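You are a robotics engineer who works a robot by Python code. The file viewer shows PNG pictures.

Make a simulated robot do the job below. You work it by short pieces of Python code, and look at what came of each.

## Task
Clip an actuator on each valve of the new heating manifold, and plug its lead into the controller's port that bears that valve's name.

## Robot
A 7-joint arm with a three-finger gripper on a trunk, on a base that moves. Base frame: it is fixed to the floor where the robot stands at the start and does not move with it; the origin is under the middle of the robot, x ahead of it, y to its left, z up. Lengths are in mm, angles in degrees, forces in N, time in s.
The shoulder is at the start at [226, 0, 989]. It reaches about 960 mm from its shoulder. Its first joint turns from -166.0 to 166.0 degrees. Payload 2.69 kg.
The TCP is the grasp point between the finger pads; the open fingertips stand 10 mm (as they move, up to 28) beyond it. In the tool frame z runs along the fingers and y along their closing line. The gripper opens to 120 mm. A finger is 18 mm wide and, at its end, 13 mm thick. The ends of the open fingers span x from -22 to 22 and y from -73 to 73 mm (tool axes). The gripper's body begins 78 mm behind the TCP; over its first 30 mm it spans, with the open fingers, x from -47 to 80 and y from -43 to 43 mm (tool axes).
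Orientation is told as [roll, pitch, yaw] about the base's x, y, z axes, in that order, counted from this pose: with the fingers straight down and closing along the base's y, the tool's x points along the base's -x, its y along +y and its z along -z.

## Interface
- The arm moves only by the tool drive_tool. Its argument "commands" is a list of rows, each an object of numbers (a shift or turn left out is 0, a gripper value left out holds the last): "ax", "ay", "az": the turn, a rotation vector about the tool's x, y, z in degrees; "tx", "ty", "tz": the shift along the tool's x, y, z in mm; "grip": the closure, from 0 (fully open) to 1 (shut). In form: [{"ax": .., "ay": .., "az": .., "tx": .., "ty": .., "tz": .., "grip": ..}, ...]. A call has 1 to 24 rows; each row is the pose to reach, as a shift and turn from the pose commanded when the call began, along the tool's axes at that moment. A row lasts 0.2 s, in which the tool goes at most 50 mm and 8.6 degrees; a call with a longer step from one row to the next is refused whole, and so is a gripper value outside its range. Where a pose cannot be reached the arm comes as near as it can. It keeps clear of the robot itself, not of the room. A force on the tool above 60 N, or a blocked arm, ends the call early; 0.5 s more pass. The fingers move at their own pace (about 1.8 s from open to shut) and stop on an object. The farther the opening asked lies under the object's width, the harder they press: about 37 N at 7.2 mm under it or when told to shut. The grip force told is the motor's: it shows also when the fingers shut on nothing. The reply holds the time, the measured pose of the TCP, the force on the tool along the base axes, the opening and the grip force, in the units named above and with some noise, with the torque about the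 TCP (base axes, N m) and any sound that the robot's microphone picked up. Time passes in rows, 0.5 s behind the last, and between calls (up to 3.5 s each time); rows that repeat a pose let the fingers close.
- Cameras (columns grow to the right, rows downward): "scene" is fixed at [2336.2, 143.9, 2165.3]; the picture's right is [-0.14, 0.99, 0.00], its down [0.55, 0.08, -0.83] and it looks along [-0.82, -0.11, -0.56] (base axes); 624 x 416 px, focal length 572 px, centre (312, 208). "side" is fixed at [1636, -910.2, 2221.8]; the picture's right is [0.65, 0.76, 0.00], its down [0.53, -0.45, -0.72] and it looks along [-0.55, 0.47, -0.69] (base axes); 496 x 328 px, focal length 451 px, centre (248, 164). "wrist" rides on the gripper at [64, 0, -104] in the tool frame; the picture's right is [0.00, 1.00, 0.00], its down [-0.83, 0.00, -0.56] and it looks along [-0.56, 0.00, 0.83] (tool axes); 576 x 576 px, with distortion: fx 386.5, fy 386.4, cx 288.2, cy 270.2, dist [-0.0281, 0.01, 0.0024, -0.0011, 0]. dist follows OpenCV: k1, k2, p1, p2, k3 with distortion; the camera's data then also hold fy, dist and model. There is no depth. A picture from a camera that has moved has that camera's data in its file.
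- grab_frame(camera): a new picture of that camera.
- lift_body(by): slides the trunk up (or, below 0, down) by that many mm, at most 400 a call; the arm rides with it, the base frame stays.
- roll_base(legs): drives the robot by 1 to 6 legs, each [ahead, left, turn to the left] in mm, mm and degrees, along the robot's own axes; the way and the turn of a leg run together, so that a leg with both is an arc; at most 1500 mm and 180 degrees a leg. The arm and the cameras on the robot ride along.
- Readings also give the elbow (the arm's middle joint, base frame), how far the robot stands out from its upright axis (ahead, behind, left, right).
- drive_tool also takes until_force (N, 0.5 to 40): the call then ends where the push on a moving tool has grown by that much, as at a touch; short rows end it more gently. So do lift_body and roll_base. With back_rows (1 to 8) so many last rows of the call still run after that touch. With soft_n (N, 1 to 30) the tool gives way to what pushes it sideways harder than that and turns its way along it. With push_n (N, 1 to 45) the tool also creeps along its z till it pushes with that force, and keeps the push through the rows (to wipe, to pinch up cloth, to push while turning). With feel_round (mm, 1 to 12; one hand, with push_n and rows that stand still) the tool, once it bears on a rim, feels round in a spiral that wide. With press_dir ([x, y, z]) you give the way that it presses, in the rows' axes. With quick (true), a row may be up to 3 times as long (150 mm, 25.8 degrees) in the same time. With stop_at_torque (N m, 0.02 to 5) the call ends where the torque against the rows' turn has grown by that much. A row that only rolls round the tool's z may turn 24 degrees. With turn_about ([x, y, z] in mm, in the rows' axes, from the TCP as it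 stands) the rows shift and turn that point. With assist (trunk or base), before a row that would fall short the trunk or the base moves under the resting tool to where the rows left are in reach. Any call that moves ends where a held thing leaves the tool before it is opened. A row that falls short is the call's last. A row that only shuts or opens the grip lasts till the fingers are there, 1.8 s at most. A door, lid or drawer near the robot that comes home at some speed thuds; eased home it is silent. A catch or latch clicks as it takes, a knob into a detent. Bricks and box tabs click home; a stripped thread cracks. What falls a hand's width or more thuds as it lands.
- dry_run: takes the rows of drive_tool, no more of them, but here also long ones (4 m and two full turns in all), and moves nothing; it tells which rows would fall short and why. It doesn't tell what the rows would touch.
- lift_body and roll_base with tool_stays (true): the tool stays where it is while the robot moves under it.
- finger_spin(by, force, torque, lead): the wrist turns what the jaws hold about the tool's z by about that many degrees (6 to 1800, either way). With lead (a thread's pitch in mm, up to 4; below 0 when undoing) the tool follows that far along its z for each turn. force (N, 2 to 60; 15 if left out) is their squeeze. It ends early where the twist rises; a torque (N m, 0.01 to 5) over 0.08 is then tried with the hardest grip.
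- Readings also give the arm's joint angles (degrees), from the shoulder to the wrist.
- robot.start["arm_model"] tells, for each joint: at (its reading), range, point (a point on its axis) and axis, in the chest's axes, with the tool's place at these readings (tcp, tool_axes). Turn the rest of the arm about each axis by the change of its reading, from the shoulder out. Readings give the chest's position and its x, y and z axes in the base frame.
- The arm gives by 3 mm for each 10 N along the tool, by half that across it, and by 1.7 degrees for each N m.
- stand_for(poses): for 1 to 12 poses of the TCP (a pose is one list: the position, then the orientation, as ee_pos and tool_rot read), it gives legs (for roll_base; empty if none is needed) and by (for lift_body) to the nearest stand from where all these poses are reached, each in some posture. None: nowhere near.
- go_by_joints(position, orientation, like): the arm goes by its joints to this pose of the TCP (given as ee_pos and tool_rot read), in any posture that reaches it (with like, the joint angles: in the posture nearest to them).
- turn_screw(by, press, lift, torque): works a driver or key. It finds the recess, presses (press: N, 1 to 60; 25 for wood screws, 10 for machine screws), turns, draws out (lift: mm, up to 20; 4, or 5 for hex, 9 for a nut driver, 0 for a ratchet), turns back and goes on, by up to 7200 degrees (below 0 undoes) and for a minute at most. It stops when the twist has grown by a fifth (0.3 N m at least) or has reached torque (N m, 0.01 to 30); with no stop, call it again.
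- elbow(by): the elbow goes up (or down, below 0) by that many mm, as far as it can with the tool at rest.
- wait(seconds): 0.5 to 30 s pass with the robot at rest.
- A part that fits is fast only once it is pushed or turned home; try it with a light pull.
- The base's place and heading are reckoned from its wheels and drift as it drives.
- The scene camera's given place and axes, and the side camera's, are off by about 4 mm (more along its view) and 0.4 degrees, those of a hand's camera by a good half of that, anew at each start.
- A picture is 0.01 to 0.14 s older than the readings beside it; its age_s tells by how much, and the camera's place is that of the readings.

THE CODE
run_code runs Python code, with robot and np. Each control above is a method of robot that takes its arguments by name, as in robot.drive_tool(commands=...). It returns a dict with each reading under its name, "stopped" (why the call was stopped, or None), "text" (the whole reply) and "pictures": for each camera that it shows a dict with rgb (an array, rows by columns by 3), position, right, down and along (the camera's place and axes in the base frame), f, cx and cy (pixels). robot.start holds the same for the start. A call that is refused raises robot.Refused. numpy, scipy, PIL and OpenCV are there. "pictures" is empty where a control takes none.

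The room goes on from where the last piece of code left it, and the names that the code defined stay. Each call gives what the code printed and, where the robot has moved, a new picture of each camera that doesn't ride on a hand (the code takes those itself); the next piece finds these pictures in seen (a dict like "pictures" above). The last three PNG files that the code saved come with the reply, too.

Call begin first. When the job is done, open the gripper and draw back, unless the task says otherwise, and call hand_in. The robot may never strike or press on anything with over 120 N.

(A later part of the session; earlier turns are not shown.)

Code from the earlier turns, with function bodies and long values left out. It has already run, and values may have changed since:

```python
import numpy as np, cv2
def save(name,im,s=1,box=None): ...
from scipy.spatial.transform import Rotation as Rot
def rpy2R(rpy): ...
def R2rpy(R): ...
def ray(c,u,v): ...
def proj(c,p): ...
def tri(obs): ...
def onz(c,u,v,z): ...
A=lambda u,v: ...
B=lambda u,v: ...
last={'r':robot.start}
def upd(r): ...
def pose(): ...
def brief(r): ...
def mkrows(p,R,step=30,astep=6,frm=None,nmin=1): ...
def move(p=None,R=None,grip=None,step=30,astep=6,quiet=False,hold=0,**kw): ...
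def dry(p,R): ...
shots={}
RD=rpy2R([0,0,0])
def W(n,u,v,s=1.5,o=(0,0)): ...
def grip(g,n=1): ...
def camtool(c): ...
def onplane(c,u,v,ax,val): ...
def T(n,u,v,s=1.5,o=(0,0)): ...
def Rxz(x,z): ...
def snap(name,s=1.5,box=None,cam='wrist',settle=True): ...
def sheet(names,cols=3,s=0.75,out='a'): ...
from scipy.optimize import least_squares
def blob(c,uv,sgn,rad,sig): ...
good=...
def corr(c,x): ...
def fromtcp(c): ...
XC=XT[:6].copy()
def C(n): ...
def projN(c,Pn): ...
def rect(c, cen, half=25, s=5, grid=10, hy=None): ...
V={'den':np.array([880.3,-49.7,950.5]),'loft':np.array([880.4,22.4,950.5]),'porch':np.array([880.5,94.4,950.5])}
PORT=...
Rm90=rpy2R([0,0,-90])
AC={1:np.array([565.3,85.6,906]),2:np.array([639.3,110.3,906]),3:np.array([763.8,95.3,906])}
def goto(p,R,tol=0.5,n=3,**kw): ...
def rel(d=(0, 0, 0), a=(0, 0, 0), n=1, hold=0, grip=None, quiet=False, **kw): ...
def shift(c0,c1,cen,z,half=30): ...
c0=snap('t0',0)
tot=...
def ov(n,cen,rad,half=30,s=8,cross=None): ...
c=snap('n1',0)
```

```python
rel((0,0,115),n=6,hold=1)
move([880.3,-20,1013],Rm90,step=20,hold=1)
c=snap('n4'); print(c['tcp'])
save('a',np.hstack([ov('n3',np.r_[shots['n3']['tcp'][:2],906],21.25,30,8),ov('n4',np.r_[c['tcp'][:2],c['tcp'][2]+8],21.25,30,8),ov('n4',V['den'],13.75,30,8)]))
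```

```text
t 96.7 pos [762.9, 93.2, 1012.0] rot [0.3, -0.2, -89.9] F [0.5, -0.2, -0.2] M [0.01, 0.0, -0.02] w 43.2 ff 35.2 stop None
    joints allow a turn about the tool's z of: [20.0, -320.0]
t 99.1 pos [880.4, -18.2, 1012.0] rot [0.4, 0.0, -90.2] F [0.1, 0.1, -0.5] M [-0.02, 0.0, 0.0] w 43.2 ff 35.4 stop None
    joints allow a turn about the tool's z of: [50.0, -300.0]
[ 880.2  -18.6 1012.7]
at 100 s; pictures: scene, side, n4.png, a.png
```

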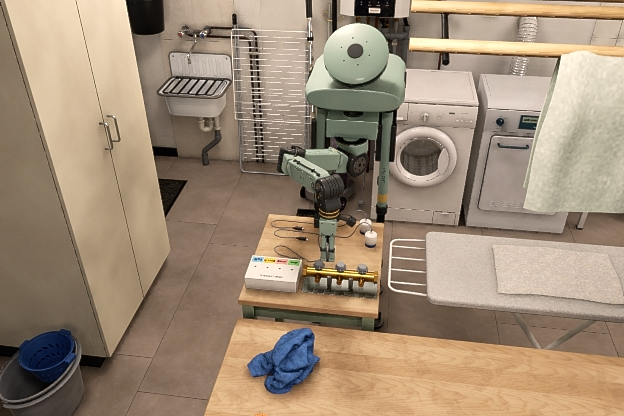

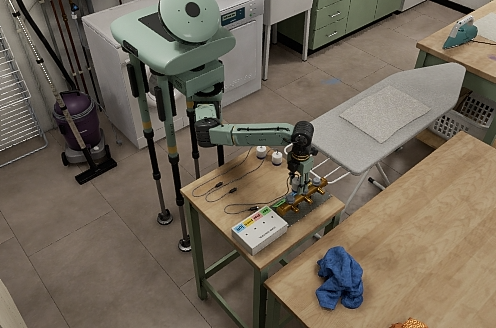

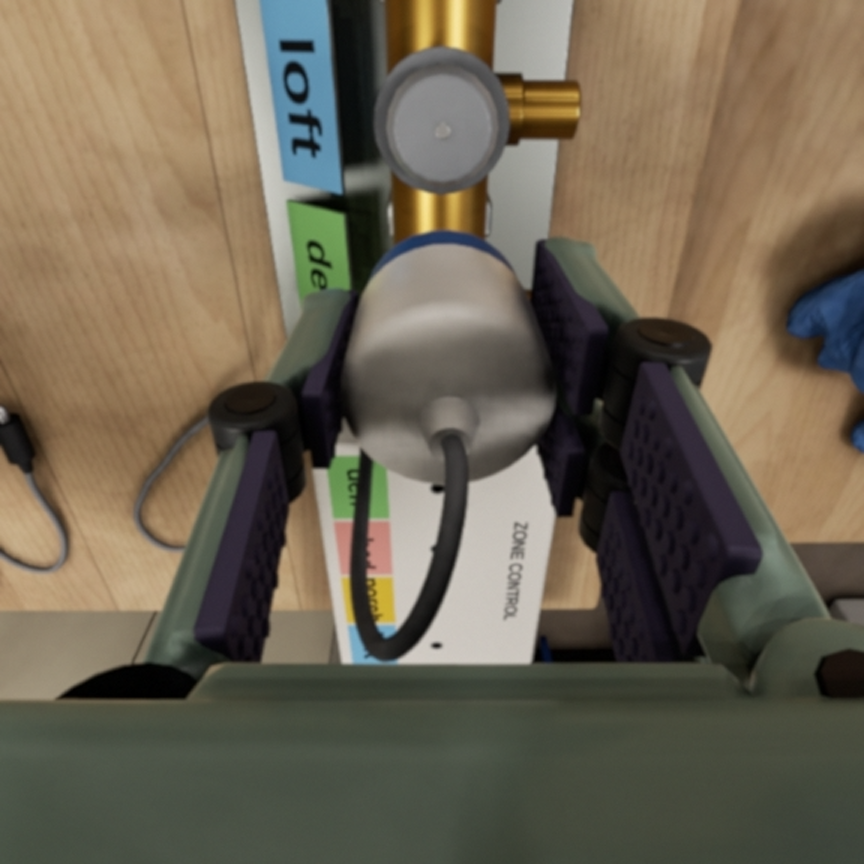

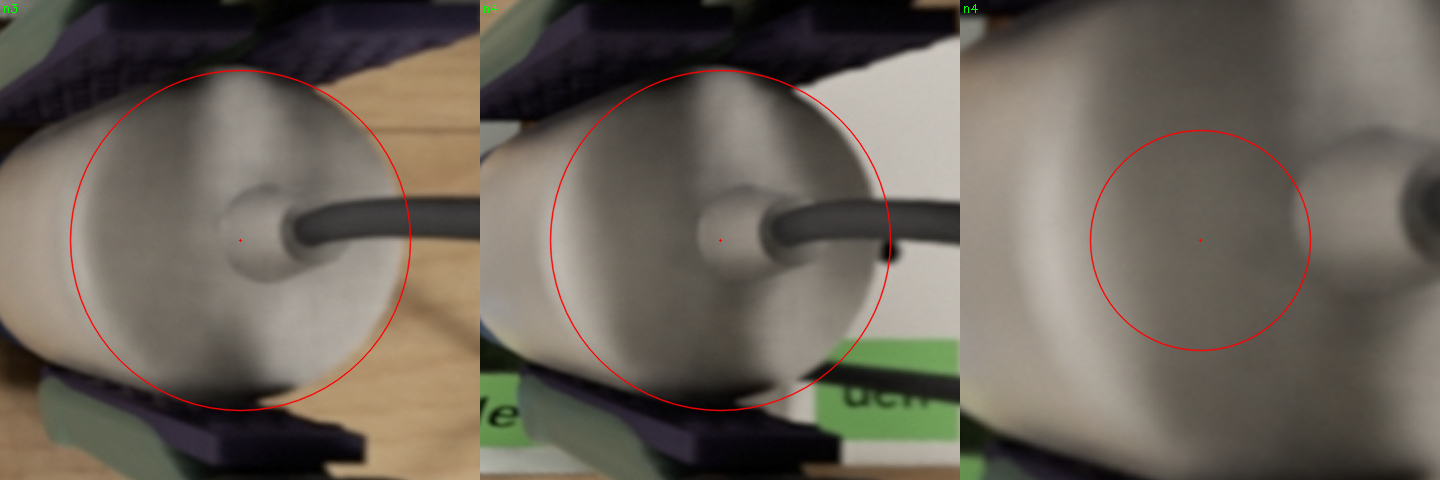

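```python
save('a',ov('n4',V['loft'],[13.75,2],22,14))
print(R2rpy(c['R']))
```

```text
[  0.4  -0.  -90.3]
at 100 s; pictures: a.png
```

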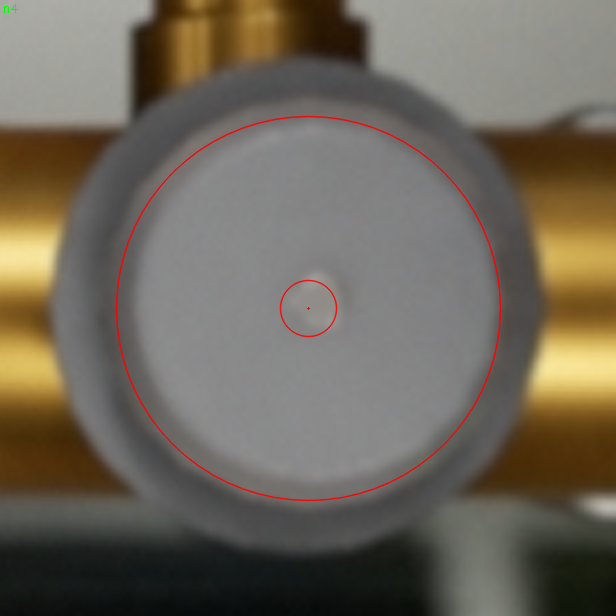

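```python
rel((-0.1,-32.7,0),n=3,hold=1)
rel((0,0,-12),n=2,hold=1)
r=rel((0,0,-30),n=15,until_force=5)
snap('n5')
```

```text
t 100.5 pos [879.3, -52.0, 1013.2] rot [0.4, 0.1, -90.3] F [0.8, 1.1, -0.9] M [0.02, 0.04, 0.0] w 43.2 ff 34.8 stop None
    joints allow a turn about the tool's z of: [50.0, -290.0]
t 101.4 pos [879.3, -49.3, 1001.4] rot [0.4, 0.0, -90.3] F [0.0, 0.3, -0.1] M [0.01, -0.03, 0.04] w 43.2 ff 35.6 stop None
    joints allow a turn about the tool's z of: [50.0, -290.0]
t 104.6 pos [881.1, -49.8, 980.6] rot [0.3, 0.1, -90.2] F [-0.5, 3.8, 0.4] M [-0.03, 0.08, -0.04] w 43.2 ff 36.2 stop stopped in row 13: the force on the tool changed by as much as was asked; the commanded pose now lies on the row's line, as far along as the tool got
    joints allow a turn about the tool's z of: [50.0, -290.0] | heard: snap | stopped in row 13: the force on the tool changed by as much as was asked; the commanded pose now lies on the row's line, as far along as the tool got
at 105 s; pictures: scene, side, n5.png
```

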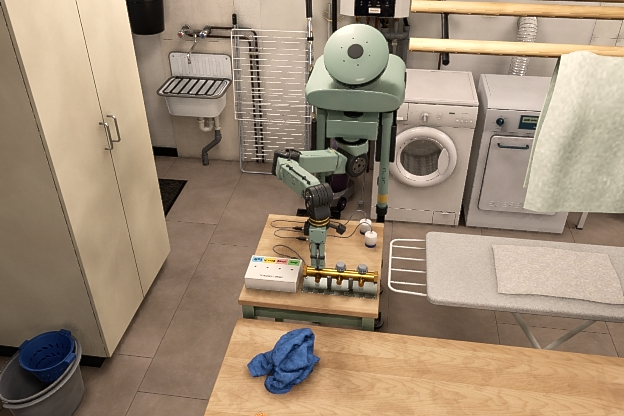

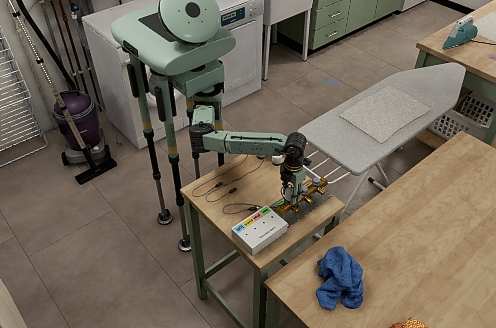

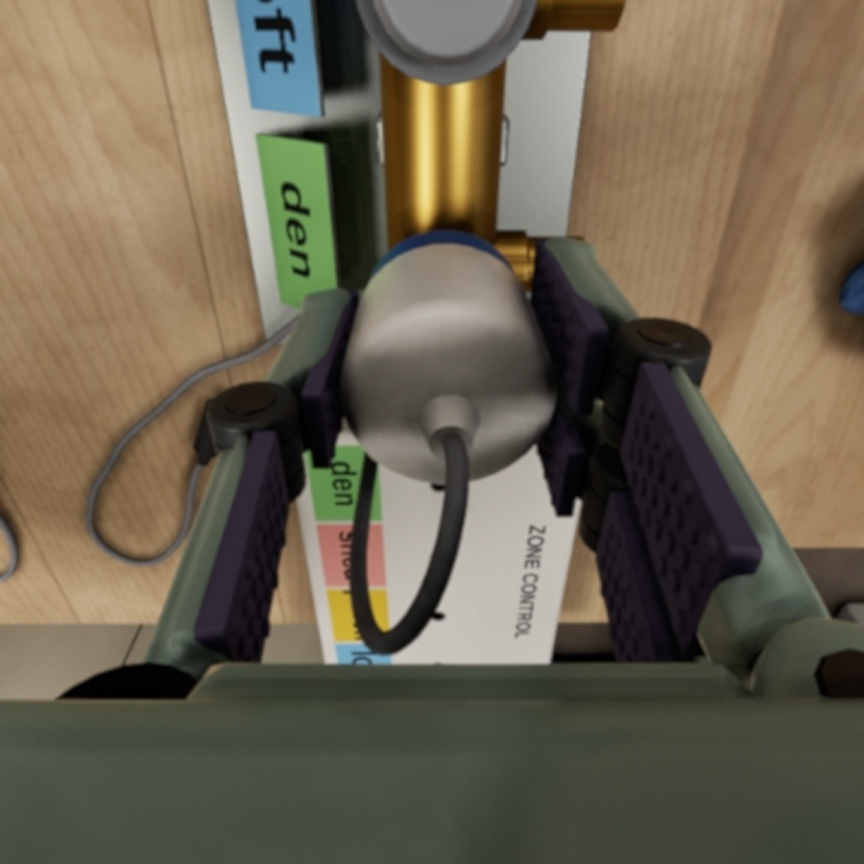

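```python
r=rel((0,0.8,0),n=1,hold=2)
r=rel((0,0,-8),n=12,until_force=15)
r=upd(robot.wait(seconds=0.5)); brief(r)
```

```text
t 105.7 pos [881.0, -49.8, 980.6] rot [0.4, 0.1, -90.2] F [3.2, 3.2, 0.1] M [0.04, 0.09, 0.03] w 43.2 ff 35.6 stop None
    mean force: [3.24, 3.74, 0.03] | joints allow a turn about the tool's z of: [50.0, -290.0]
t 109.0 pos [881.0, -49.8, 980.6] rot [0.4, 0.1, -90.3] F [0.2, 0.8, 3.2] M [0.06, 0.04, 0.04] w 43.2 ff 35.2 stop stopped in row 12: the force on the tool changed by as much as was asked; the commanded pose now lies on the row's line, as far along as the tool got
    joints allow a turn about the tool's z of: [50.0, -290.0] | stopped in row 12: the force on the tool changed by as much as was asked; the commanded pose now lies on the row's line, as far along as the tool got
t 109.5 pos [881.0, -49.8, 980.6] rot [0.4, 0.1, -90.3] F [0.6, 1.2, 1.7] M [0.05, 0.01, 0.0] w 43.2 ff 35.6 stop None
    mean force: [0.51, 0.52, 2.39]
at 110 s; pictures: scene, side
```

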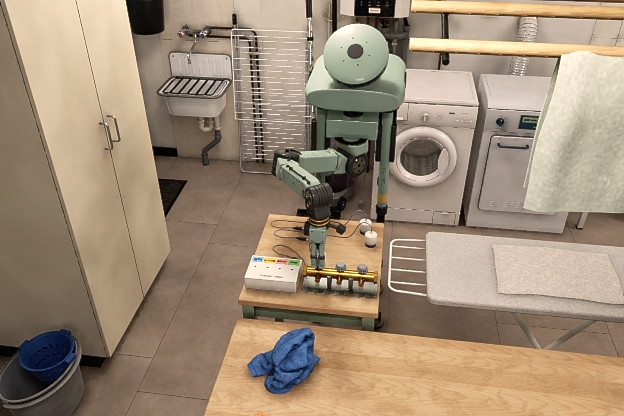

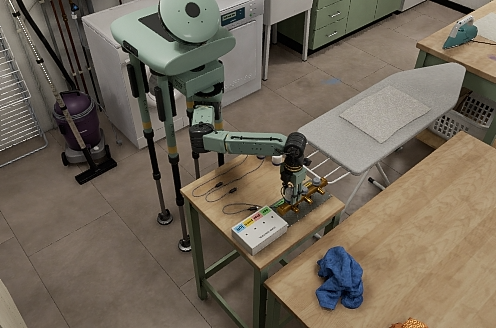

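```python
r=rel((0,0,2),n=3,hold=3)
r=rel((0,0,1),n=2,hold=3)
```

```text
t 110.8 pos [881.0, -49.8, 980.6] rot [0.4, 0.1, -90.3] F [3.5, 1.8, -1.0] M [0.07, -0.02, 0.02] w 43.2 ff 35.3 stop None
    mean force: [3.38, 1.62, -1.32] | joints allow a turn about the tool's z of: [50.0, -290.0]
t 111.9 pos [881.0, -49.8, 980.6] rot [0.4, 0.1, -90.2] F [2.5, 3.2, -3.0] M [0.04, -0.02, 0.01] w 43.2 ff 35.6 stop None
    mean force: [2.69, 3.14, -3.22] | joints allow a turn about the tool's z of: [50.0, -290.0]
at 112 s; pictures: scene, side
```

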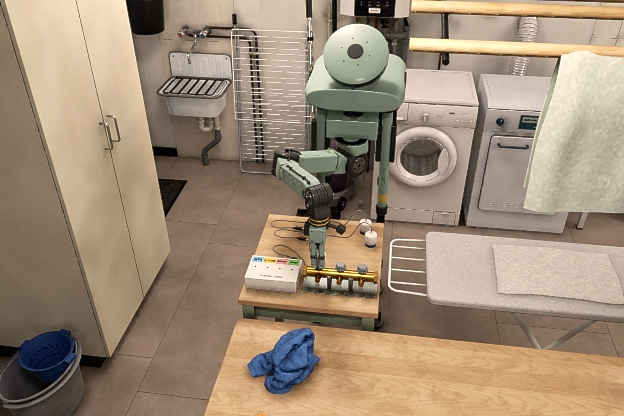

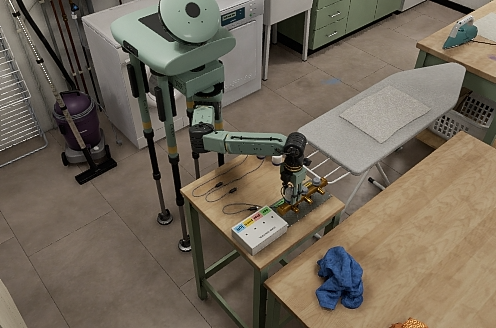

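```python
r=rel((0,0,1.3),n=2,hold=3)
r=rel((0,0,-2.8),n=2,hold=2)
grip(0.45,3)
rel((0,0,75),n=5,hold=1)
move([800,-100,1080],RD,grip=0.2)
snap('n6')
```

```text
t 113.0 pos [881.0, -49.8, 980.6] rot [0.4, 0.1, -90.2] F [2.7, 3.5, -5.2] M [0.06, -0.05, 0.0] w 43.2 ff 35.6 stop None
    mean force: [2.82, 3.3, -5.38] | joints allow a turn about the tool's z of: [50.0, -290.0]
t 113.9 pos [881.0, -49.8, 980.6] rot [0.4, 0.1, -90.2] F [2.9, 2.6, -0.3] M [0.03, -0.02, 0.0] w 43.2 ff 36.6 stop None
    mean force: [3.4, 2.81, -0.52] | joints allow a turn about the tool's z of: [50.0, -290.0]
t 115.5 pos [881.0, -49.9, 980.6] rot [0.4, 0.1, -90.2] F [0.5, -0.7, -1.6] M [0.0, 0.01, 0.01] w 66.0 ff 0.0 stop None
    mean force: [-0.15, 0.08, -0.2] | joints allow a turn about the tool's z of: [50.0, -290.0]
t 116.9 pos [880.6, -49.0, 1055.3] rot [0.3, 0.3, -90.2] F [-0.3, 0.2, 0.4] M [-0.01, -0.01, 0.01] w 66.0 ff 0.0 stop None
    joints allow a turn about the tool's z of: [50.0, -290.0]
t 120.6 pos [799.0, -101.3, 1079.8] rot [-0.3, 0.0, 0.0] F [0.3, 1.1, -0.2] M [-0.01, -0.01, -0.02] w 95.9 ff 0.0 stop None
    joints allow a turn about the tool's z of: [140.0, -200.0]
at 121 s; pictures: scene, side, n6.png
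```

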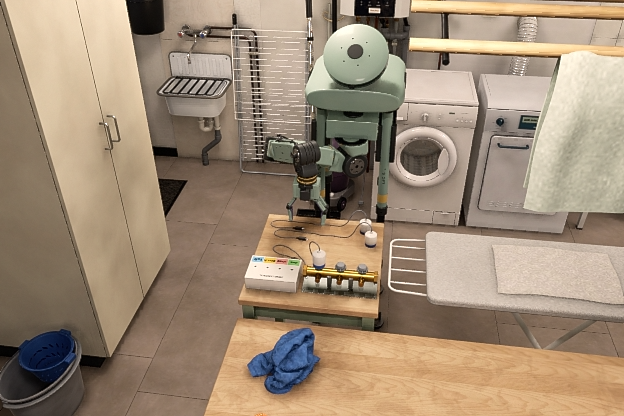

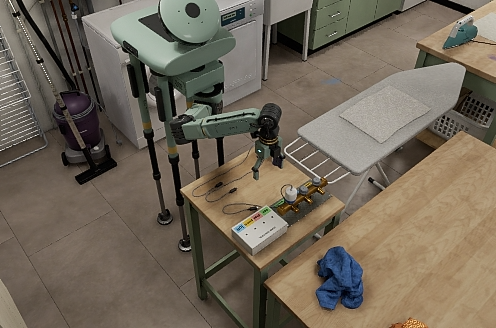

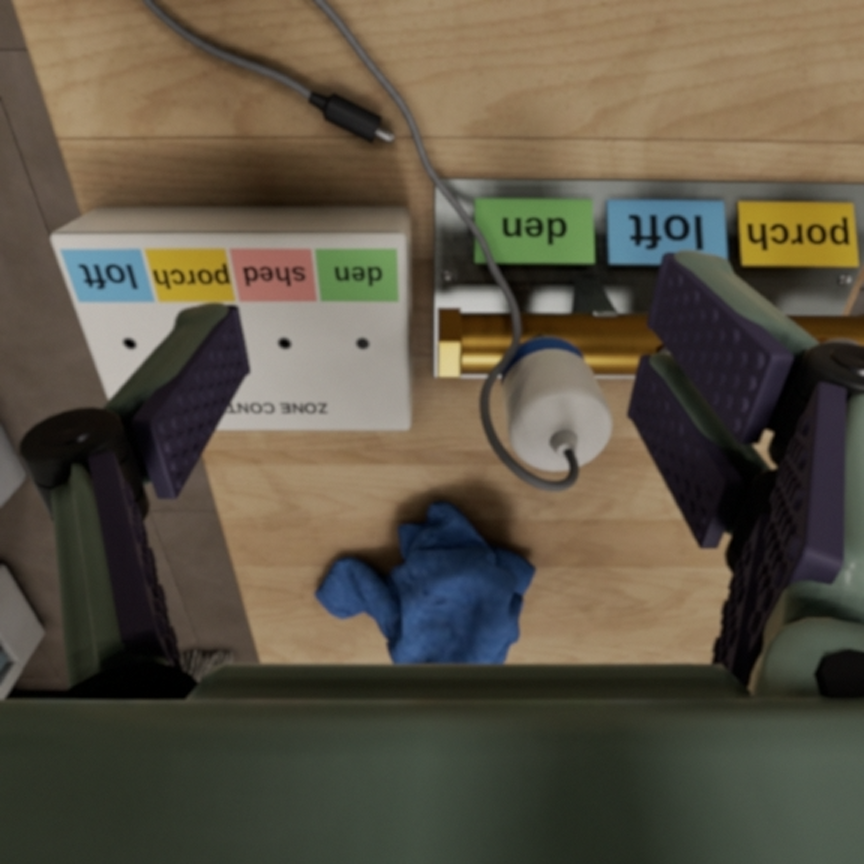

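```python
c=C('n6'); tip=onz(c,*W('n6',394,138)[1:],862); rear=onz(c,*W('n6',312,97)[1:],862); print(tip,rear,np.linalg.norm(tip-rear))
a=(tip-rear)/np.linalg.norm(tip-rear); yaw=np.degrees(np.arctan2(a[1],a[0])); print(yaw)
Rg=rpy2R([0,0,yaw])
r=move(np.r_[(tip-a*30)[:2],1060],Rg,grip=0.7); print(r['joint angles'],r['elbow'])
r=move(np.r_[(tip-a*30)[:2],960],Rg,hold=1); print(r['joint angles'],r['elbow'])
snap('p0')
def RT(tilt,az=0):
    t=np.radians(tilt);z=np.radians(az)
    return Rxz([0,0,1],[np.cos(t)*np.cos(z),np.cos(t)*np.sin(z),-np.sin(t)])
for az in (0,20,40): dry([800,-141,1020],RT(5,az))
```

```text
[ 785.22 -124.45  862.  ] [ 766.29 -164.39  862.  ] 44.201301592333266
64.63358212871961
t 123.6 pos [772.7, -151.2, 1061.5] rot [0.1, 0.0, 64.9] F [-1.1, 1.2, -0.5] M [0.02, -0.02, -0.03] w 36.0 ff 0.0 stop None
    joints allow a turn about the tool's z of: [100.0, -130.0]
[65.4, 110.5, -68.8, 87.6, 111.2, -110.8, -34.9] [469.9, -286.5, 1159.3]
t 125.0 pos [772.0, -153.1, 959.0] rot [0.1, 0.1, 64.5] F [-0.1, 0.0, 0.1] M [0.01, 0.01, 0.01] w 36.0 ff 0.0 stop None
    joints allow a turn about the tool's z of: [130.0, -140.0]
[69.1, 104.9, -77.1, 98.0, 106.8, -100.4, -32.5] [454.7, -306.6, 1120.1]
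every row is in reach
every row is in reach
every row is in reach
at 126 s; pictures: scene, side, p0.png
```

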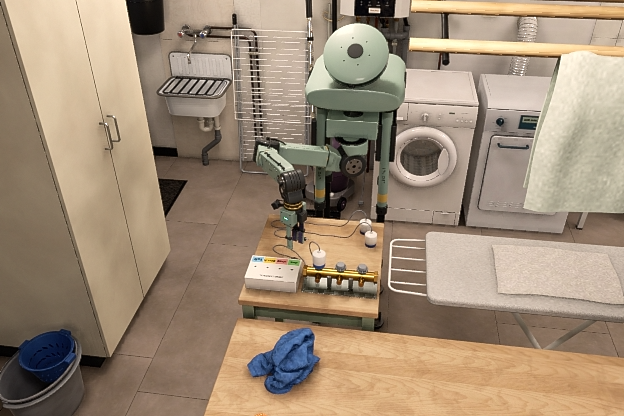

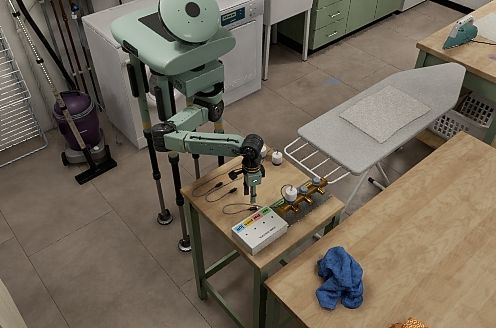

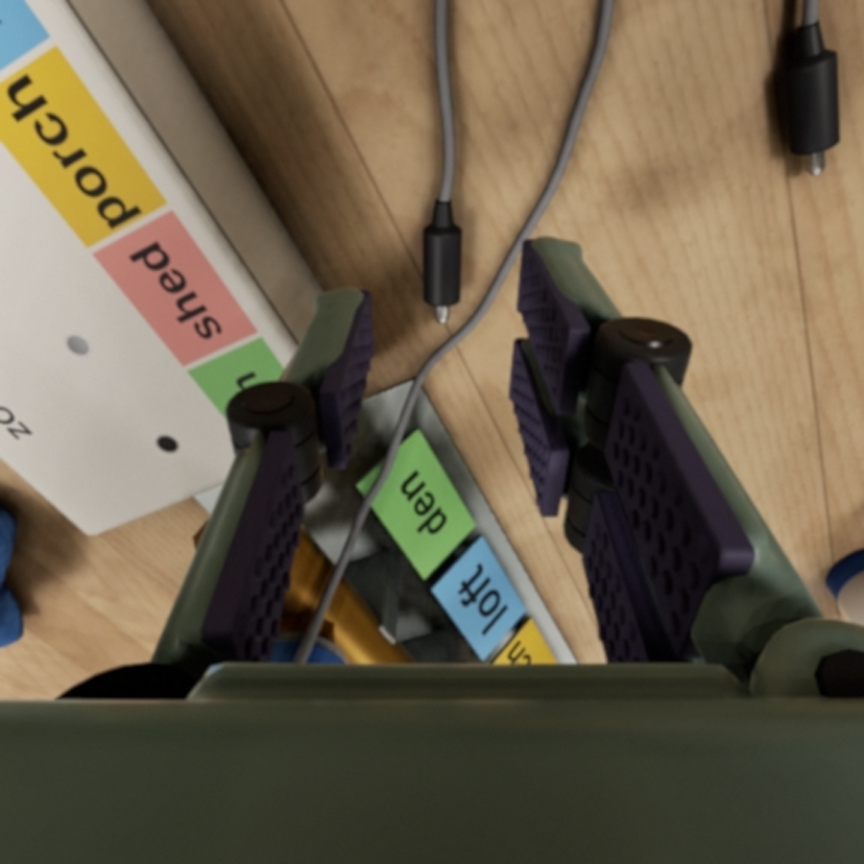

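```python
AM=robot.start['arm_model']
def fk(r=None):
    r=r or last['r']; q=np.array(r['joint angles'])-AM['at']
    Rr=np.eye(3);t=np.zeros(3);out=[]
    for i in range(7):
        p=np.array(AM['point'][i]);a=np.array(AM['axis'][i]);a=a/np.linalg.norm(a)
        out.append(Rr@p+t)
        Q=Rot.from_rotvec(a*q[i],degrees=True).as_matrix(); t=t+Rr@(p-Q@p); Rr=Rr@Q
    out.append(Rr@np.array(AM['tcp'])+t)
    Cx=np.array(r['chest axes']).T
    return np.array([Cx@o+r['chest position'] for o in out])
print(fk())
move([772,-160,1040],Rg,quiet=True)
r=move([790,-180,1040],RT(5),astep=7); print(r['joint angles']); print(fk())
snap('h0')
```

```text
[[ 300.1     0.34 1121.3 ]
 [ 300.1     0.34 1021.3 ]
 [ 337.28  -97.15 1049.08]
 [ 455.44 -310.58 1121.5 ]
 [ 567.87 -279.97 1152.02]
 [ 772.02 -152.05 1195.57]
 [ 771.88 -152.15 1125.57]
 [ 771.48 -152.47  960.18]]
t 131.1 pos [790.7, -181.0, 1040.2] rot [0.8, 85.0, -179.4] F [0.0, 0.5, -0.3] M [0.01, -0.01, 0.0] w 36.0 ff 0.1 stop None
    joints allow a turn about the tool's z of: [360.0, -50.0]
[105.4, 93.6, -83.7, 139.5, 17.6, -35.0, -99.5]
[[ 301.5     1.15 1120.  ]
 [ 301.5     1.14 1020.  ]
 [ 272.84 -102.74 1026.81]
 [ 239.77 -354.29 1046.53]
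 [ 354.5  -318.29 1053.6 ]
 [ 556.58 -180.19 1059.34]
 [ 626.33 -180.34 1053.39]
 [ 791.14 -180.73 1039.39]]
at 132 s; pictures: scene, side, h0.png
```

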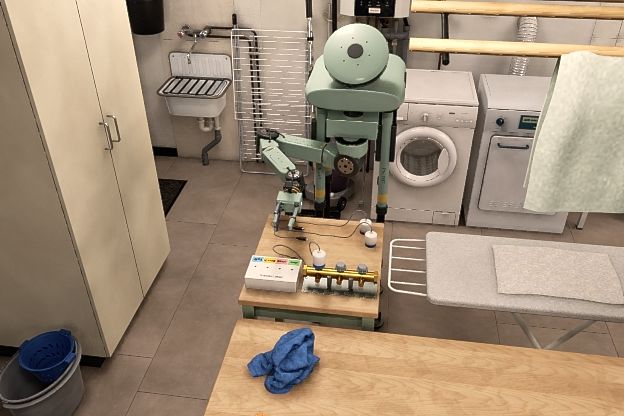

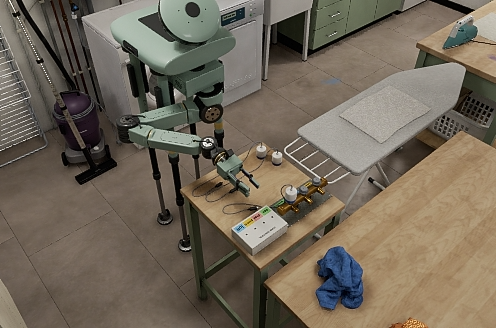

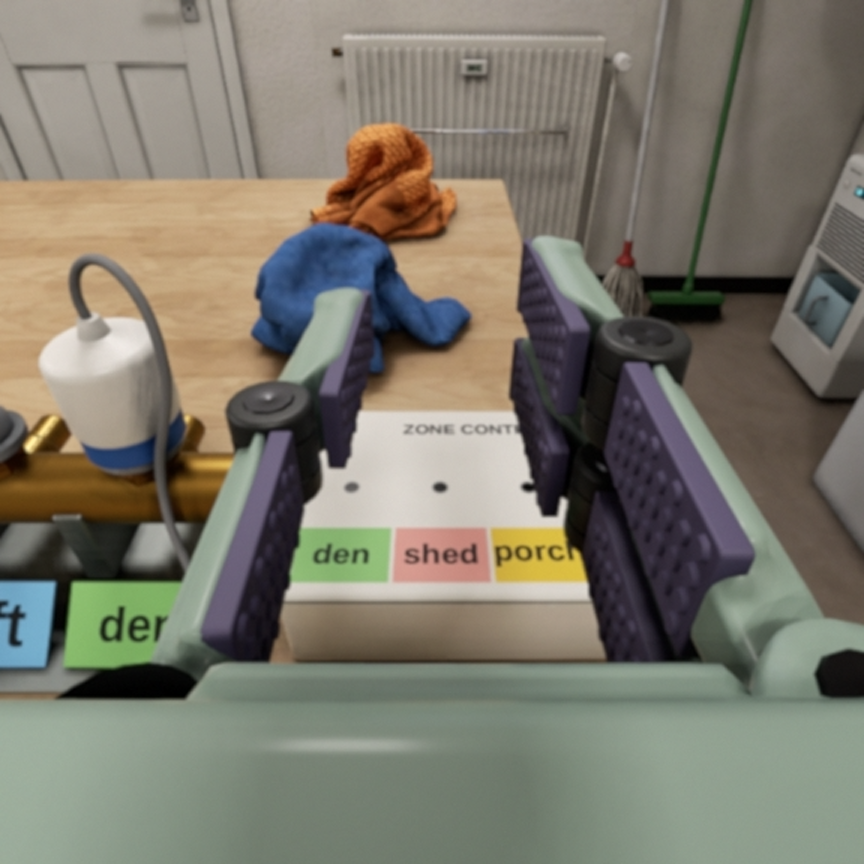

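```python
grip(0.2,2)
hs=[]
for i,(p,t,az) in enumerate([([800,-200,1000],15,0),([820,-180,980],5,0),([845,-200,955],5,0),([850,-160,945],5,0),([840,-240,960],5,15),([800,-220,990],30,0)]):
    r=move(p,RT(t,az),step=20,until_force=5,quiet=True); print(r['ee_pos'],r['joint angles'],fk()[[3,5],2])
    snap('h%d'%(i+1),0); hs.append('h%d'%(i+1))
    if r['stopped']: break
sheet(hs)
```

```text
t 132.9 pos [790.7, -181.3, 1040.1] rot [-0.6, 85.0, 179.5] F [0.4, 1.2, -0.2] M [0.02, 0.0, 0.03] w 95.3 ff 0.1 stop None
    mean force: [0.11, -0.19, -0.03] | joints allow a turn about the tool's z of: [360.0, -50.0]
[798.1, -201.2, 1000.4] [104.9, 102.7, -87.9, 135.4, 26.8, -30.9, -100.3] [1100.35 1059.41]
[820.9, -179.6, 978.9] [100.0, 84.9, -91.7, 135.4, 7.2, -36.2, -101.1] [986.98 999.38]
[845.5, -201.0, 954.5] [98.0, 82.1, -94.0, 129.3, 4.0, -32.2, -101.7] [968.12 974.97]
[849.8, -159.0, 946.2] [93.9, 78.5, -94.6, 132.1, 1.9, -39.4, -103.2] [945.78 965.85]
[839.5, -239.4, 959.2] [102.4, 89.1, -95.9, 117.2, 8.0, 0.0, -101.7] [1011.04  978.59]
[800.5, -221.6, 990.3] [103.0, 106.2, -82.7, 128.0, 66.8, -35.1, -131.8] [1123.86 1107.08]
at 152 s; pictures: scene, side, a.png
```

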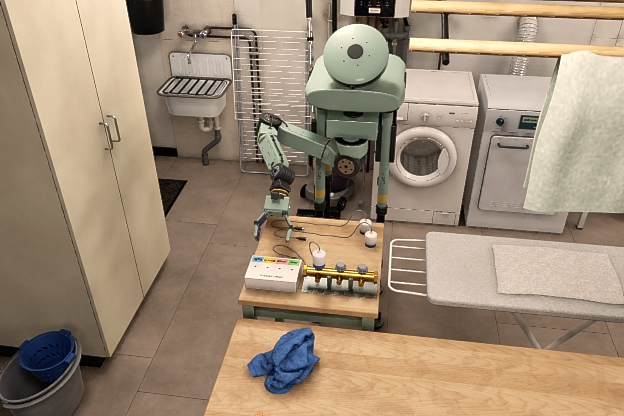

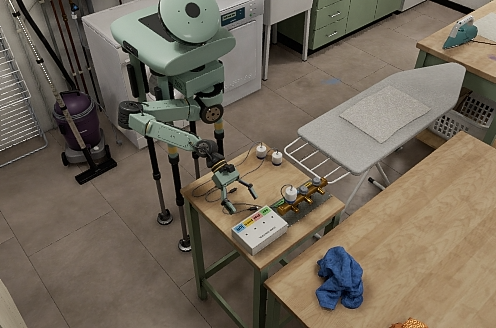

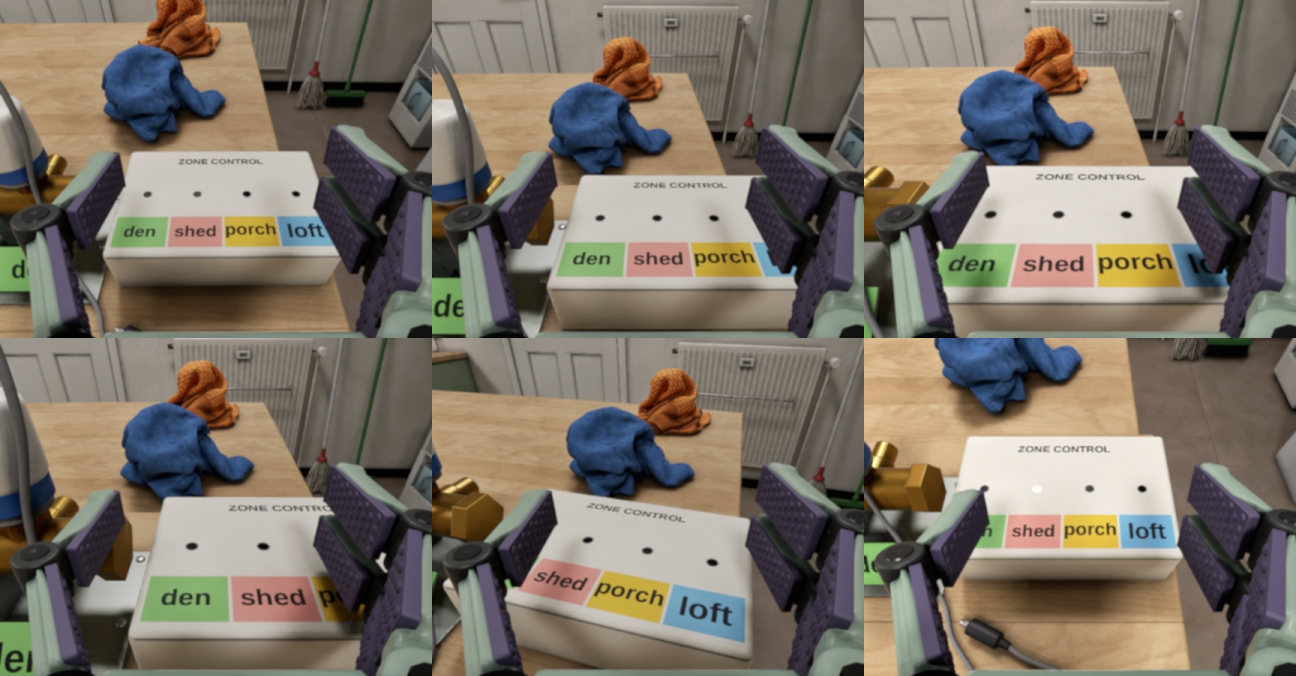

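```python
pk=['loft','porch','shed','den']
obs2=[(n,k[1:],uv) for n,k,uv,s in good if k[0]=='p']
skip={('h0','loft'),('h0','porch'),('h2','loft'),('h3','loft'),('h4','loft'),('h4','porch'),('h5','den'),('h6','shed'),('h6','den')}
for n in ['h0']+hs:
    c=C(n)
    for k in pk:
        if (n,k) in skip: continue
        uv=proj(c,PORT[k]); dist=np.linalg.norm(PORT[k]-c['position'])
        b=blob(c,uv,-1,int(6*386/dist),1.9*386/dist)
        if b and b[1]>14: obs2.append((n,k,b[0])); print(n,k,b[0]-uv)
vs=sorted({o[0] for o in obs2})
def pert(c,e):
    d=dict(c); d['tcp']=c['tcp']+e[:3]; d['R']=Rot.from_rotvec(e[3:],degrees=True).as_matrix()@c['R']; return d
def res(x):
    Pp=x[6:18].reshape(4,3);E=x[18:].reshape(-1,6)
    cs={n:corr(fromtcp(pert(shots[n],E[i])),x[:6]) for i,n in enumerate(vs)}
    return np.concatenate([(projN(cs[n],Pp[pk.index(k)][None])[0]-uv)/0.25 for n,k,uv in obs2]+[x[:3]/3,x[3:6]/.3,(E/[.8,.8,.8,.12,.12,.12]).ravel()])
s=least_squares(res,np.r_[XC,np.ravel([PORT[k] for k in pk]),np.zeros(6*len(vs))])
print(s.x[:6]);print(s.x[6:18].reshape(4,3));print(np.sqrt(np.mean(s.fun[:2*len(obs2)]**2))*.25, s.x[18:].reshape(-1,6).std(0))
print(np.sqrt(np.diag(np.linalg.inv(s.jac.T@s.jac)))[:9])
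```

```text
h0 shed [-1.53 -6.11]
h0 den [-1.3  -5.89]
h1 loft [-0.59 -4.47]
h1 porch [-0.69 -4.29]
h1 shed [-0.56 -4.23]
h1 den [-0.84 -3.97]
h2 porch [ 0.08 -5.23]
h2 shed [ 0.53 -5.13]
h2 den [ 0.94 -5.02]
h3 porch [ 2.89 -7.1 ]
h3 shed [ 3.73 -6.86]
h3 den [ 4.28 -6.54]
h4 shed [ 0.77 -8.28]
h4 den [ 1.43 -8.07]
h5 loft [-0.27 -7.38]
h5 porch [ 0.37 -6.73]
h5 shed [ 0.99 -6.14]
h6 loft [ 2.3  -5.12]
h6 porch [ 2.36 -5.15]
[-2.67  0.32 -2.15 -0.19  0.07 -0.13]
[[ 879.81 -267.42  910.53]
 [ 879.9  -225.55  910.42]
 [ 879.86 -183.65  910.37]
 [ 880.04 -141.63  910.29]]
0.13663686539011466 [0.38 0.54 0.3  0.02 0.02 0.04]
[0.62 0.54 0.89 0.12 0.13 0.15 0.48 0.45 0.48]
at 152 s; pictures: none, as the robot has not moved
```

```python
XC=s.x[:6].copy()
for i,k in enumerate(pk): PORT[k]=s.x[6+3*i:9+3*i].copy()
for k in V: V[k][2]=953
for k in AC: AC[k][2]=908.5
move([780,-190,1040],RT(30),quiet=True)
r=move([765,-165,1040],Rg,grip=0.82); print(r['joint angles'])
r=move([765,-165,930],Rg,hold=1)
c=snap('p1')
def topv(n,cen,half=40,s=10,hy=None,step=10):
    t=rect(C(n),cen,half,s,hy=hy); hy=hy or half
    for X in np.arange(np.ceil((cen[0]-half)/step)*step,cen[0]+half,step):
        for Y in np.arange(np.ceil((cen[1]-hy)/step)*step,cen[1]+hy,step):
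            cv2.circle(t,(int((cen[1]+hy-Y)*s),int((cen[0]+half-X)*s)),1,(255,0,0),-1)
        cv2.putText(t,'%d'%X,(0,int((cen[0]+half-X)*s)+4),0,.4,(255,255,0),1)
    for Y in np.arange(np.ceil((cen[1]-hy)/step)*step,cen[1]+hy,step): cv2.putText(t,'%d'%Y,(int((cen[1]+hy-Y)*s)-14,12),0,.35,(255,255,0),1)
    return t
save('a',topv('p1',[765,-155,864],50,9))
```

```text
t 157.4 pos [765.3, -164.3, 1041.0] rot [-0.4, -0.4, 64.6] F [-1.0, -0.1, -0.2] M [-0.04, -0.01, 0.01] w 21.2 ff 0.1 stop None
    joints allow a turn about the tool's z of: [50.0, -140.0]
[69.9, 112.3, -72.5, 91.0, 113.5, -105.3, -36.8]
t 158.9 pos [763.7, -164.9, 930.0] rot [0.1, 0.0, 64.7] F [-0.1, 0.4, -0.5] M [0.02, -0.02, 0.03] w 21.2 ff 0.1 stop None
    joints allow a turn about the tool's z of: [130.0, -140.0]
at 159 s; pictures: scene, side, p1.png, a.png
```

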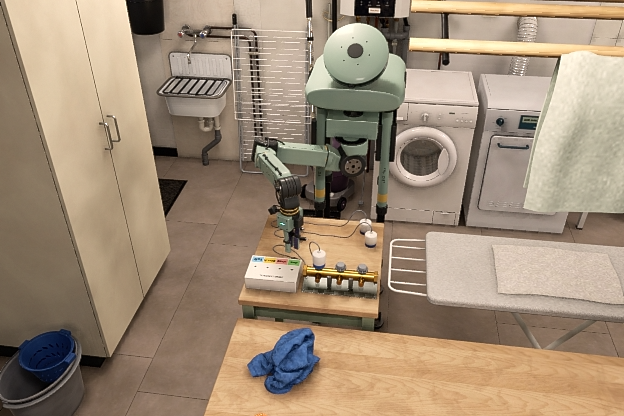

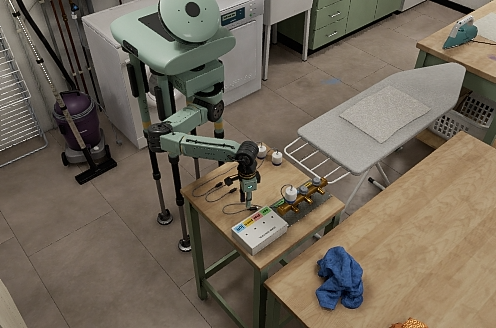

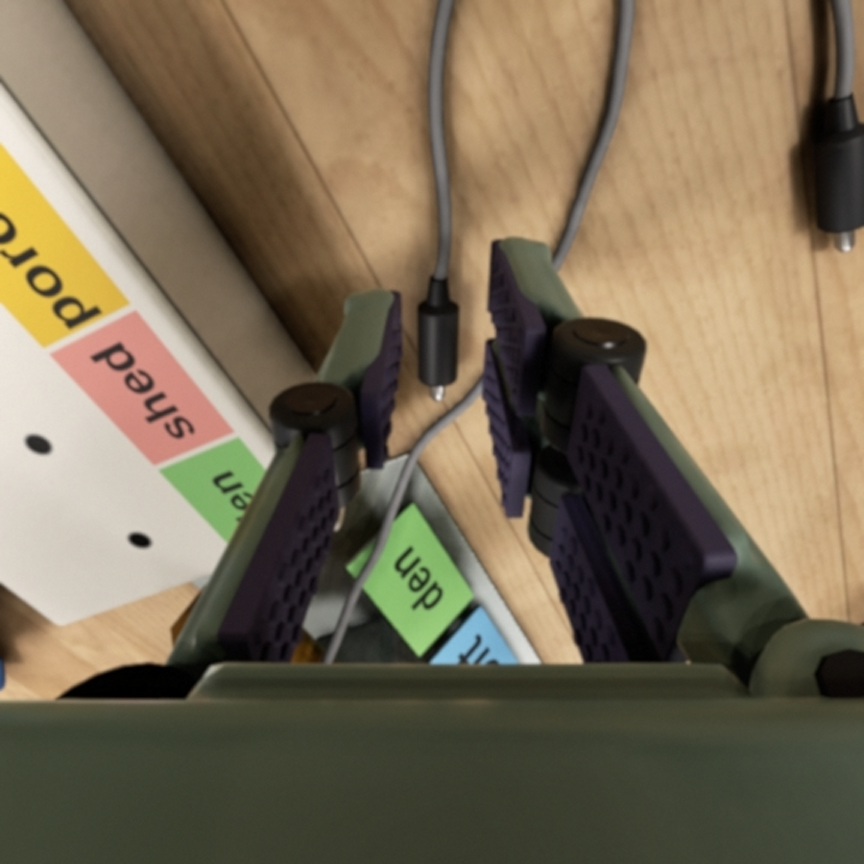

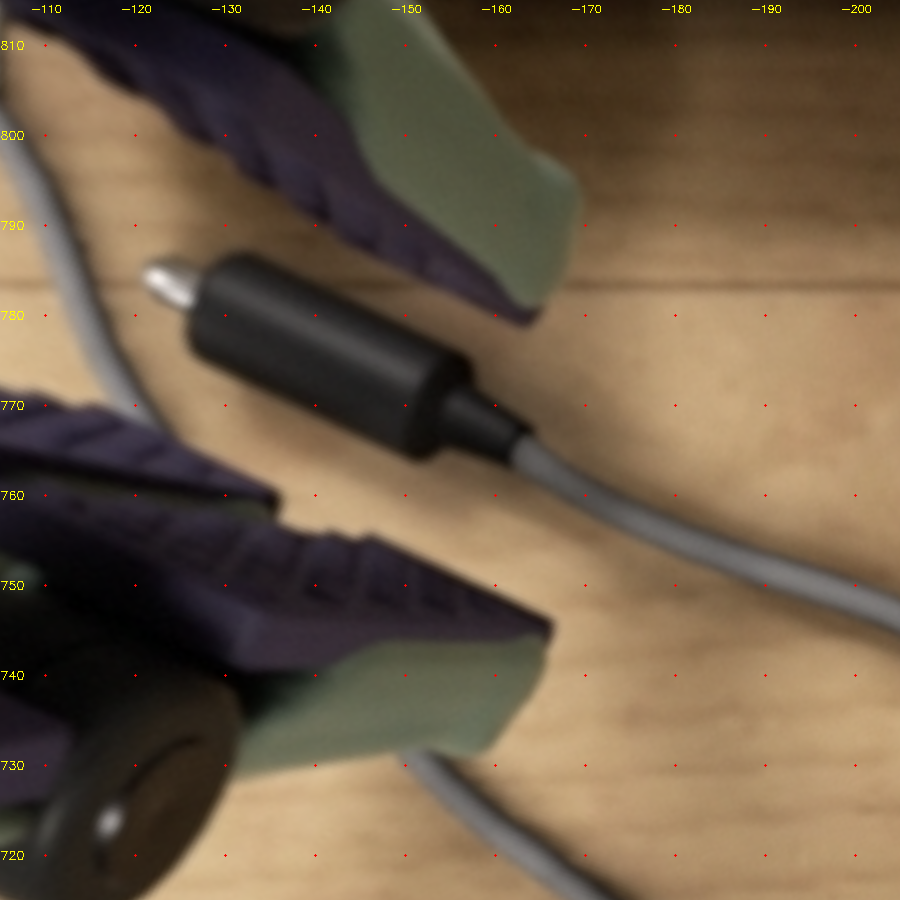

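```python
TH=4.0
def gripR(a,th=TH):
    t=np.radians(th); return Rxz(-a,a*np.sin(t)+np.array([0,0,-np.cos(t)]))
front=np.array([781.2,-129.5,864]); a=np.array([.431,.902,0]); a/=np.linalg.norm(a); rt=np.array([-a[1],a[0],0])
Rg=gripR(a)
tg=front-a*48-Rg[:,2]*28; tg[2]=905
r=move(tg,Rg,step=15,hold=1)
snap('p2')
r=rel((0,0,-22),n=22,until_force=2.5)
snap('p3')
```

```text
t 160.3 pos [759.5, -174.4, 906.0] rot [0.1, -3.8, 64.5] F [-0.3, 0.2, -0.3] M [0.0, -0.01, -0.02] w 21.2 ff 0.2 stop None
    joints allow a turn about the tool's z of: [150.0, -130.0]
t 165.1 pos [759.3, -175.4, 891.0] rot [0.1, -3.7, 64.5] F [0.5, -0.8, 0.4] M [-0.01, 0.0, -0.03] w 21.2 ff 0.0 stop stopped in row 19: the force on the tool changed by as much as was asked; the commanded pose now lies on the row's line, as far along as the tool got
    joints allow a turn about the tool's z of: [180.0, -130.0] | stopped in row 19: the force on the tool changed by as much as was asked; the commanded pose now lies on the row's line, as far along as the tool got
at 166 s; pictures: scene, side, p2.png, p3.png
```

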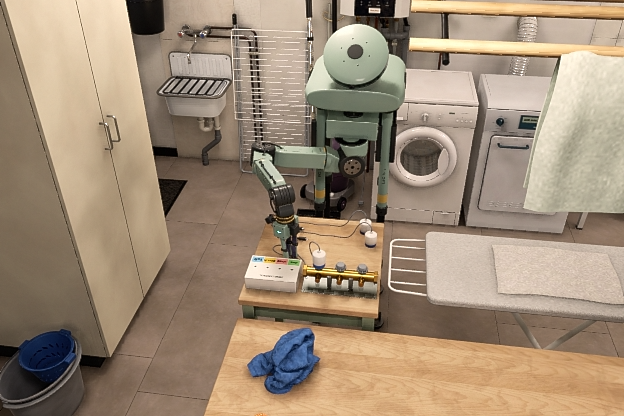

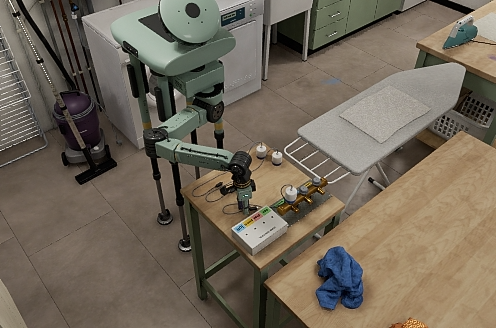

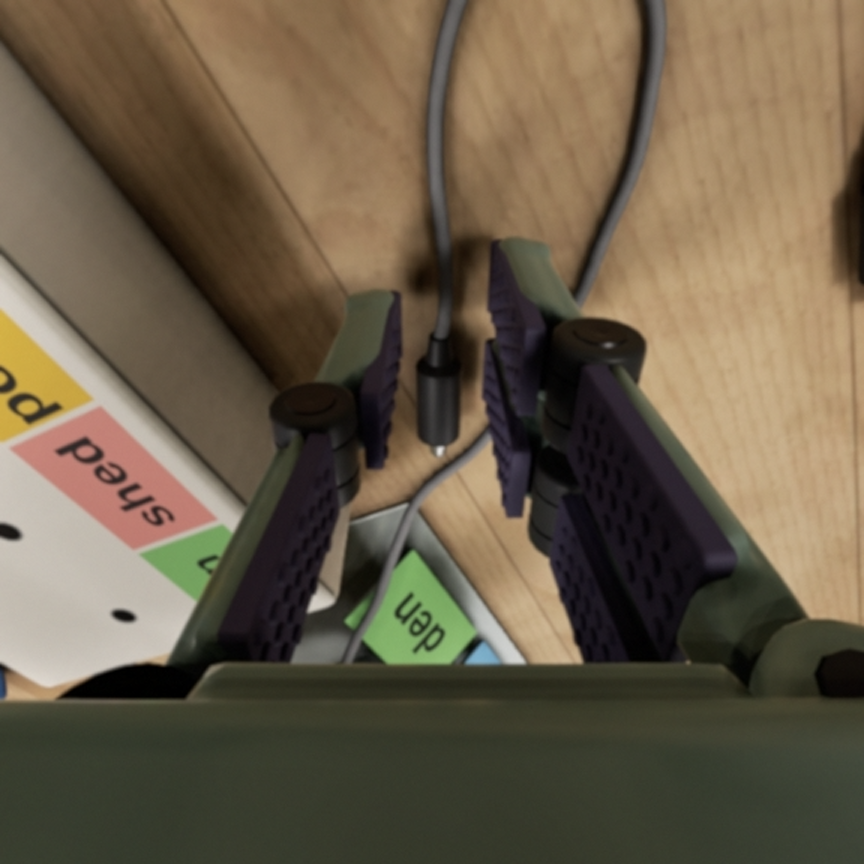

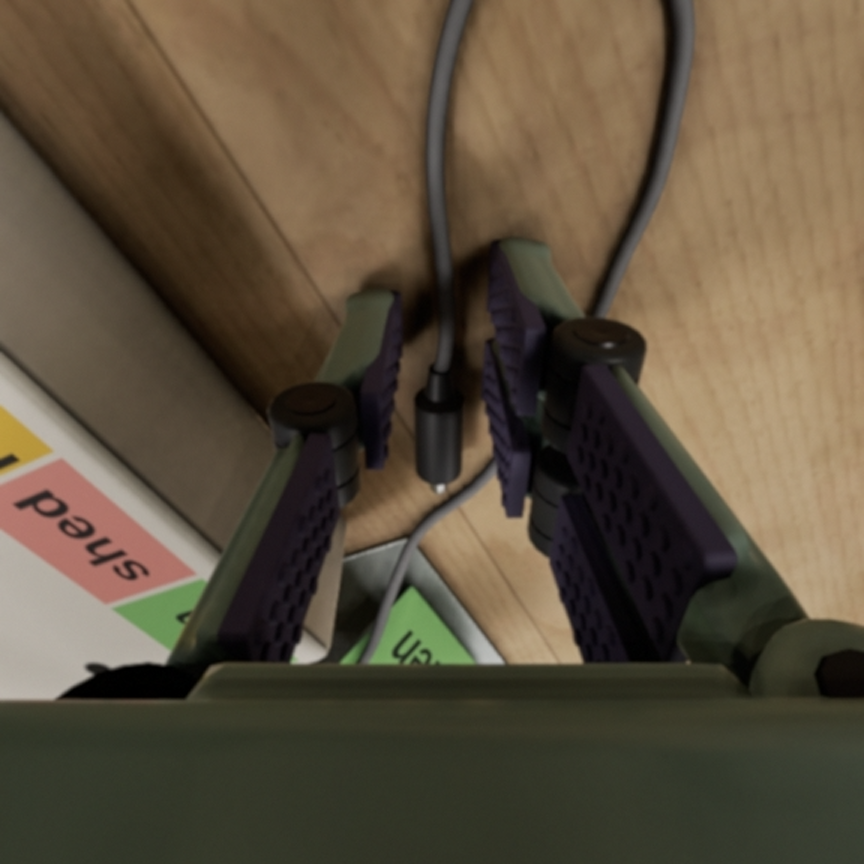

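```python
def Wc(n,u,v,s=1.5,o=(0,0)): return (C(n),o[0]+(u+.5)/s-.5,o[1]+(v+.5)/s-.5)
print('relief end',*tri([Wc('n6',312,97),Wc('p0',444,201),Wc('p1',439,280),Wc('p2',441,337),Wc('p3',441,371)]))
print('plate corner',*tri([Wc('n6',436,180),Wc('p0',418,378),Wc('p1',412,453),Wc('p2',408,504),Wc('p3',406,537),Wc('n0',511,592)]))
for uv in [(600,310),(490,467),(650,200)]:
    p=onz(*Wc('p3',*uv),860); print(p,shots['p3']['R'].T@(p-shots['p3']['tcp']))
def TC(n,u,v,s=1.5,o=(0,0)):
    c,u,v=Wc(n,u,v,s,o); return camtool(c),u,v
for n,wd,ptsL,ptsR in [('s5',120,[(171,324),(188,390),(82,534),(49,456)],[(737,270),(714,343),(704,377),(687,435),(787,585)]),
   ('g50',60.5,[(320,294),(326,355),(279,472),(270,402)],[(578,244),(566,309),(563,343),(556,398),(604,519)]),
   ('g63',44.1,[(353,293),(357,353),(325,467),(318,398)],[(543,241),(534,307),(532,342),(526,397),(565,513)])]:
    print(n,[onplane(*TC(n,u,v),1,-wd/2).round(1) for u,v in ptsL]); print('   ',[onplane(*TC(n,u,v),1,wd/2).round(1) for u,v in ptsR])
print([onplane(*TC('p3',u,v),0,x).round(1) for (u,v),x in [((399,293),9),((403,354),-9),((494,241),22),((489,307),4),((487,342),-4),((484,398),-22),((543,243),22),((350,296),9)]])
save('a',shots['p3']['rgb'],4,(200,130,440,370))
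```

```text
relief end [ 764.93 -164.19  868.53] [0.91 1.54 0.55 0.44 0.3 ]
plate corner [ 805.49 -102.88  862.46] [0.8  1.8  1.24 1.13 1.01 0.45]
[ 722.44 -158.28  860.  ] [ 2.47 40.58 30.98]
[ 768.86 -118.71  860.  ] [-53.11  15.72  34.62]
[ 704.35 -181.08  860.  ] [30.77 47.11 29.11]
s5 [array([  8.9, -60. ,   9.2]), array([ -8.1, -60. ,   8.8]), array([ -5.4, -60. , -39.4]), array([ 10.4, -60. , -38.7])]
    [array([22.4, 60. ,  7.4]), array([ 5.3, 60. ,  7.7]), array([-3.4, 60. ,  7.6]), array([-19.9,  60. ,   7.3]), array([-17.4,  60. , -39.8])]
g50 [array([  8.1, -30.2,  27.5]), array([ -8.5, -30.2,  26.5]), array([ -3.6, -30.2, -25.9]), array([ 10.2, -30.2, -23.8])]
    [array([22.6, 30.2, 22.3]), array([ 5.4, 30.2, 25. ]), array([-3.1, 30.2, 23.2]), array([-19. ,  30.2,  22.3]), array([-14.5,  30.2, -26.6])]
g63 [array([  8.5, -22. ,  27.2]), array([ -7.6, -22. ,  26. ]), array([ -3.3, -22. , -24.8]), array([ 10.8, -22. , -23.4])]
    [array([23.6, 22. , 21.2]), array([ 6.5, 22. , 23.5]), array([-1.8, 22. , 21.3]), array([-18. ,  22. ,  21.3]), array([-11.3,  22. , -28.2])]
[array([  9. , -10.7,  26. ]), array([ -9. , -10.3,  28. ]), array([22. , 11.6, 25.9]), array([ 4. , 11.7, 29.1]), array([-4. , 11.4, 25.3]), array([-22. ,  11.6,  26.8]), array([22. , 22.8, 24.6]), array([  9. , -22.4,  24.1])]
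at 166 s; pictures: a.png
```

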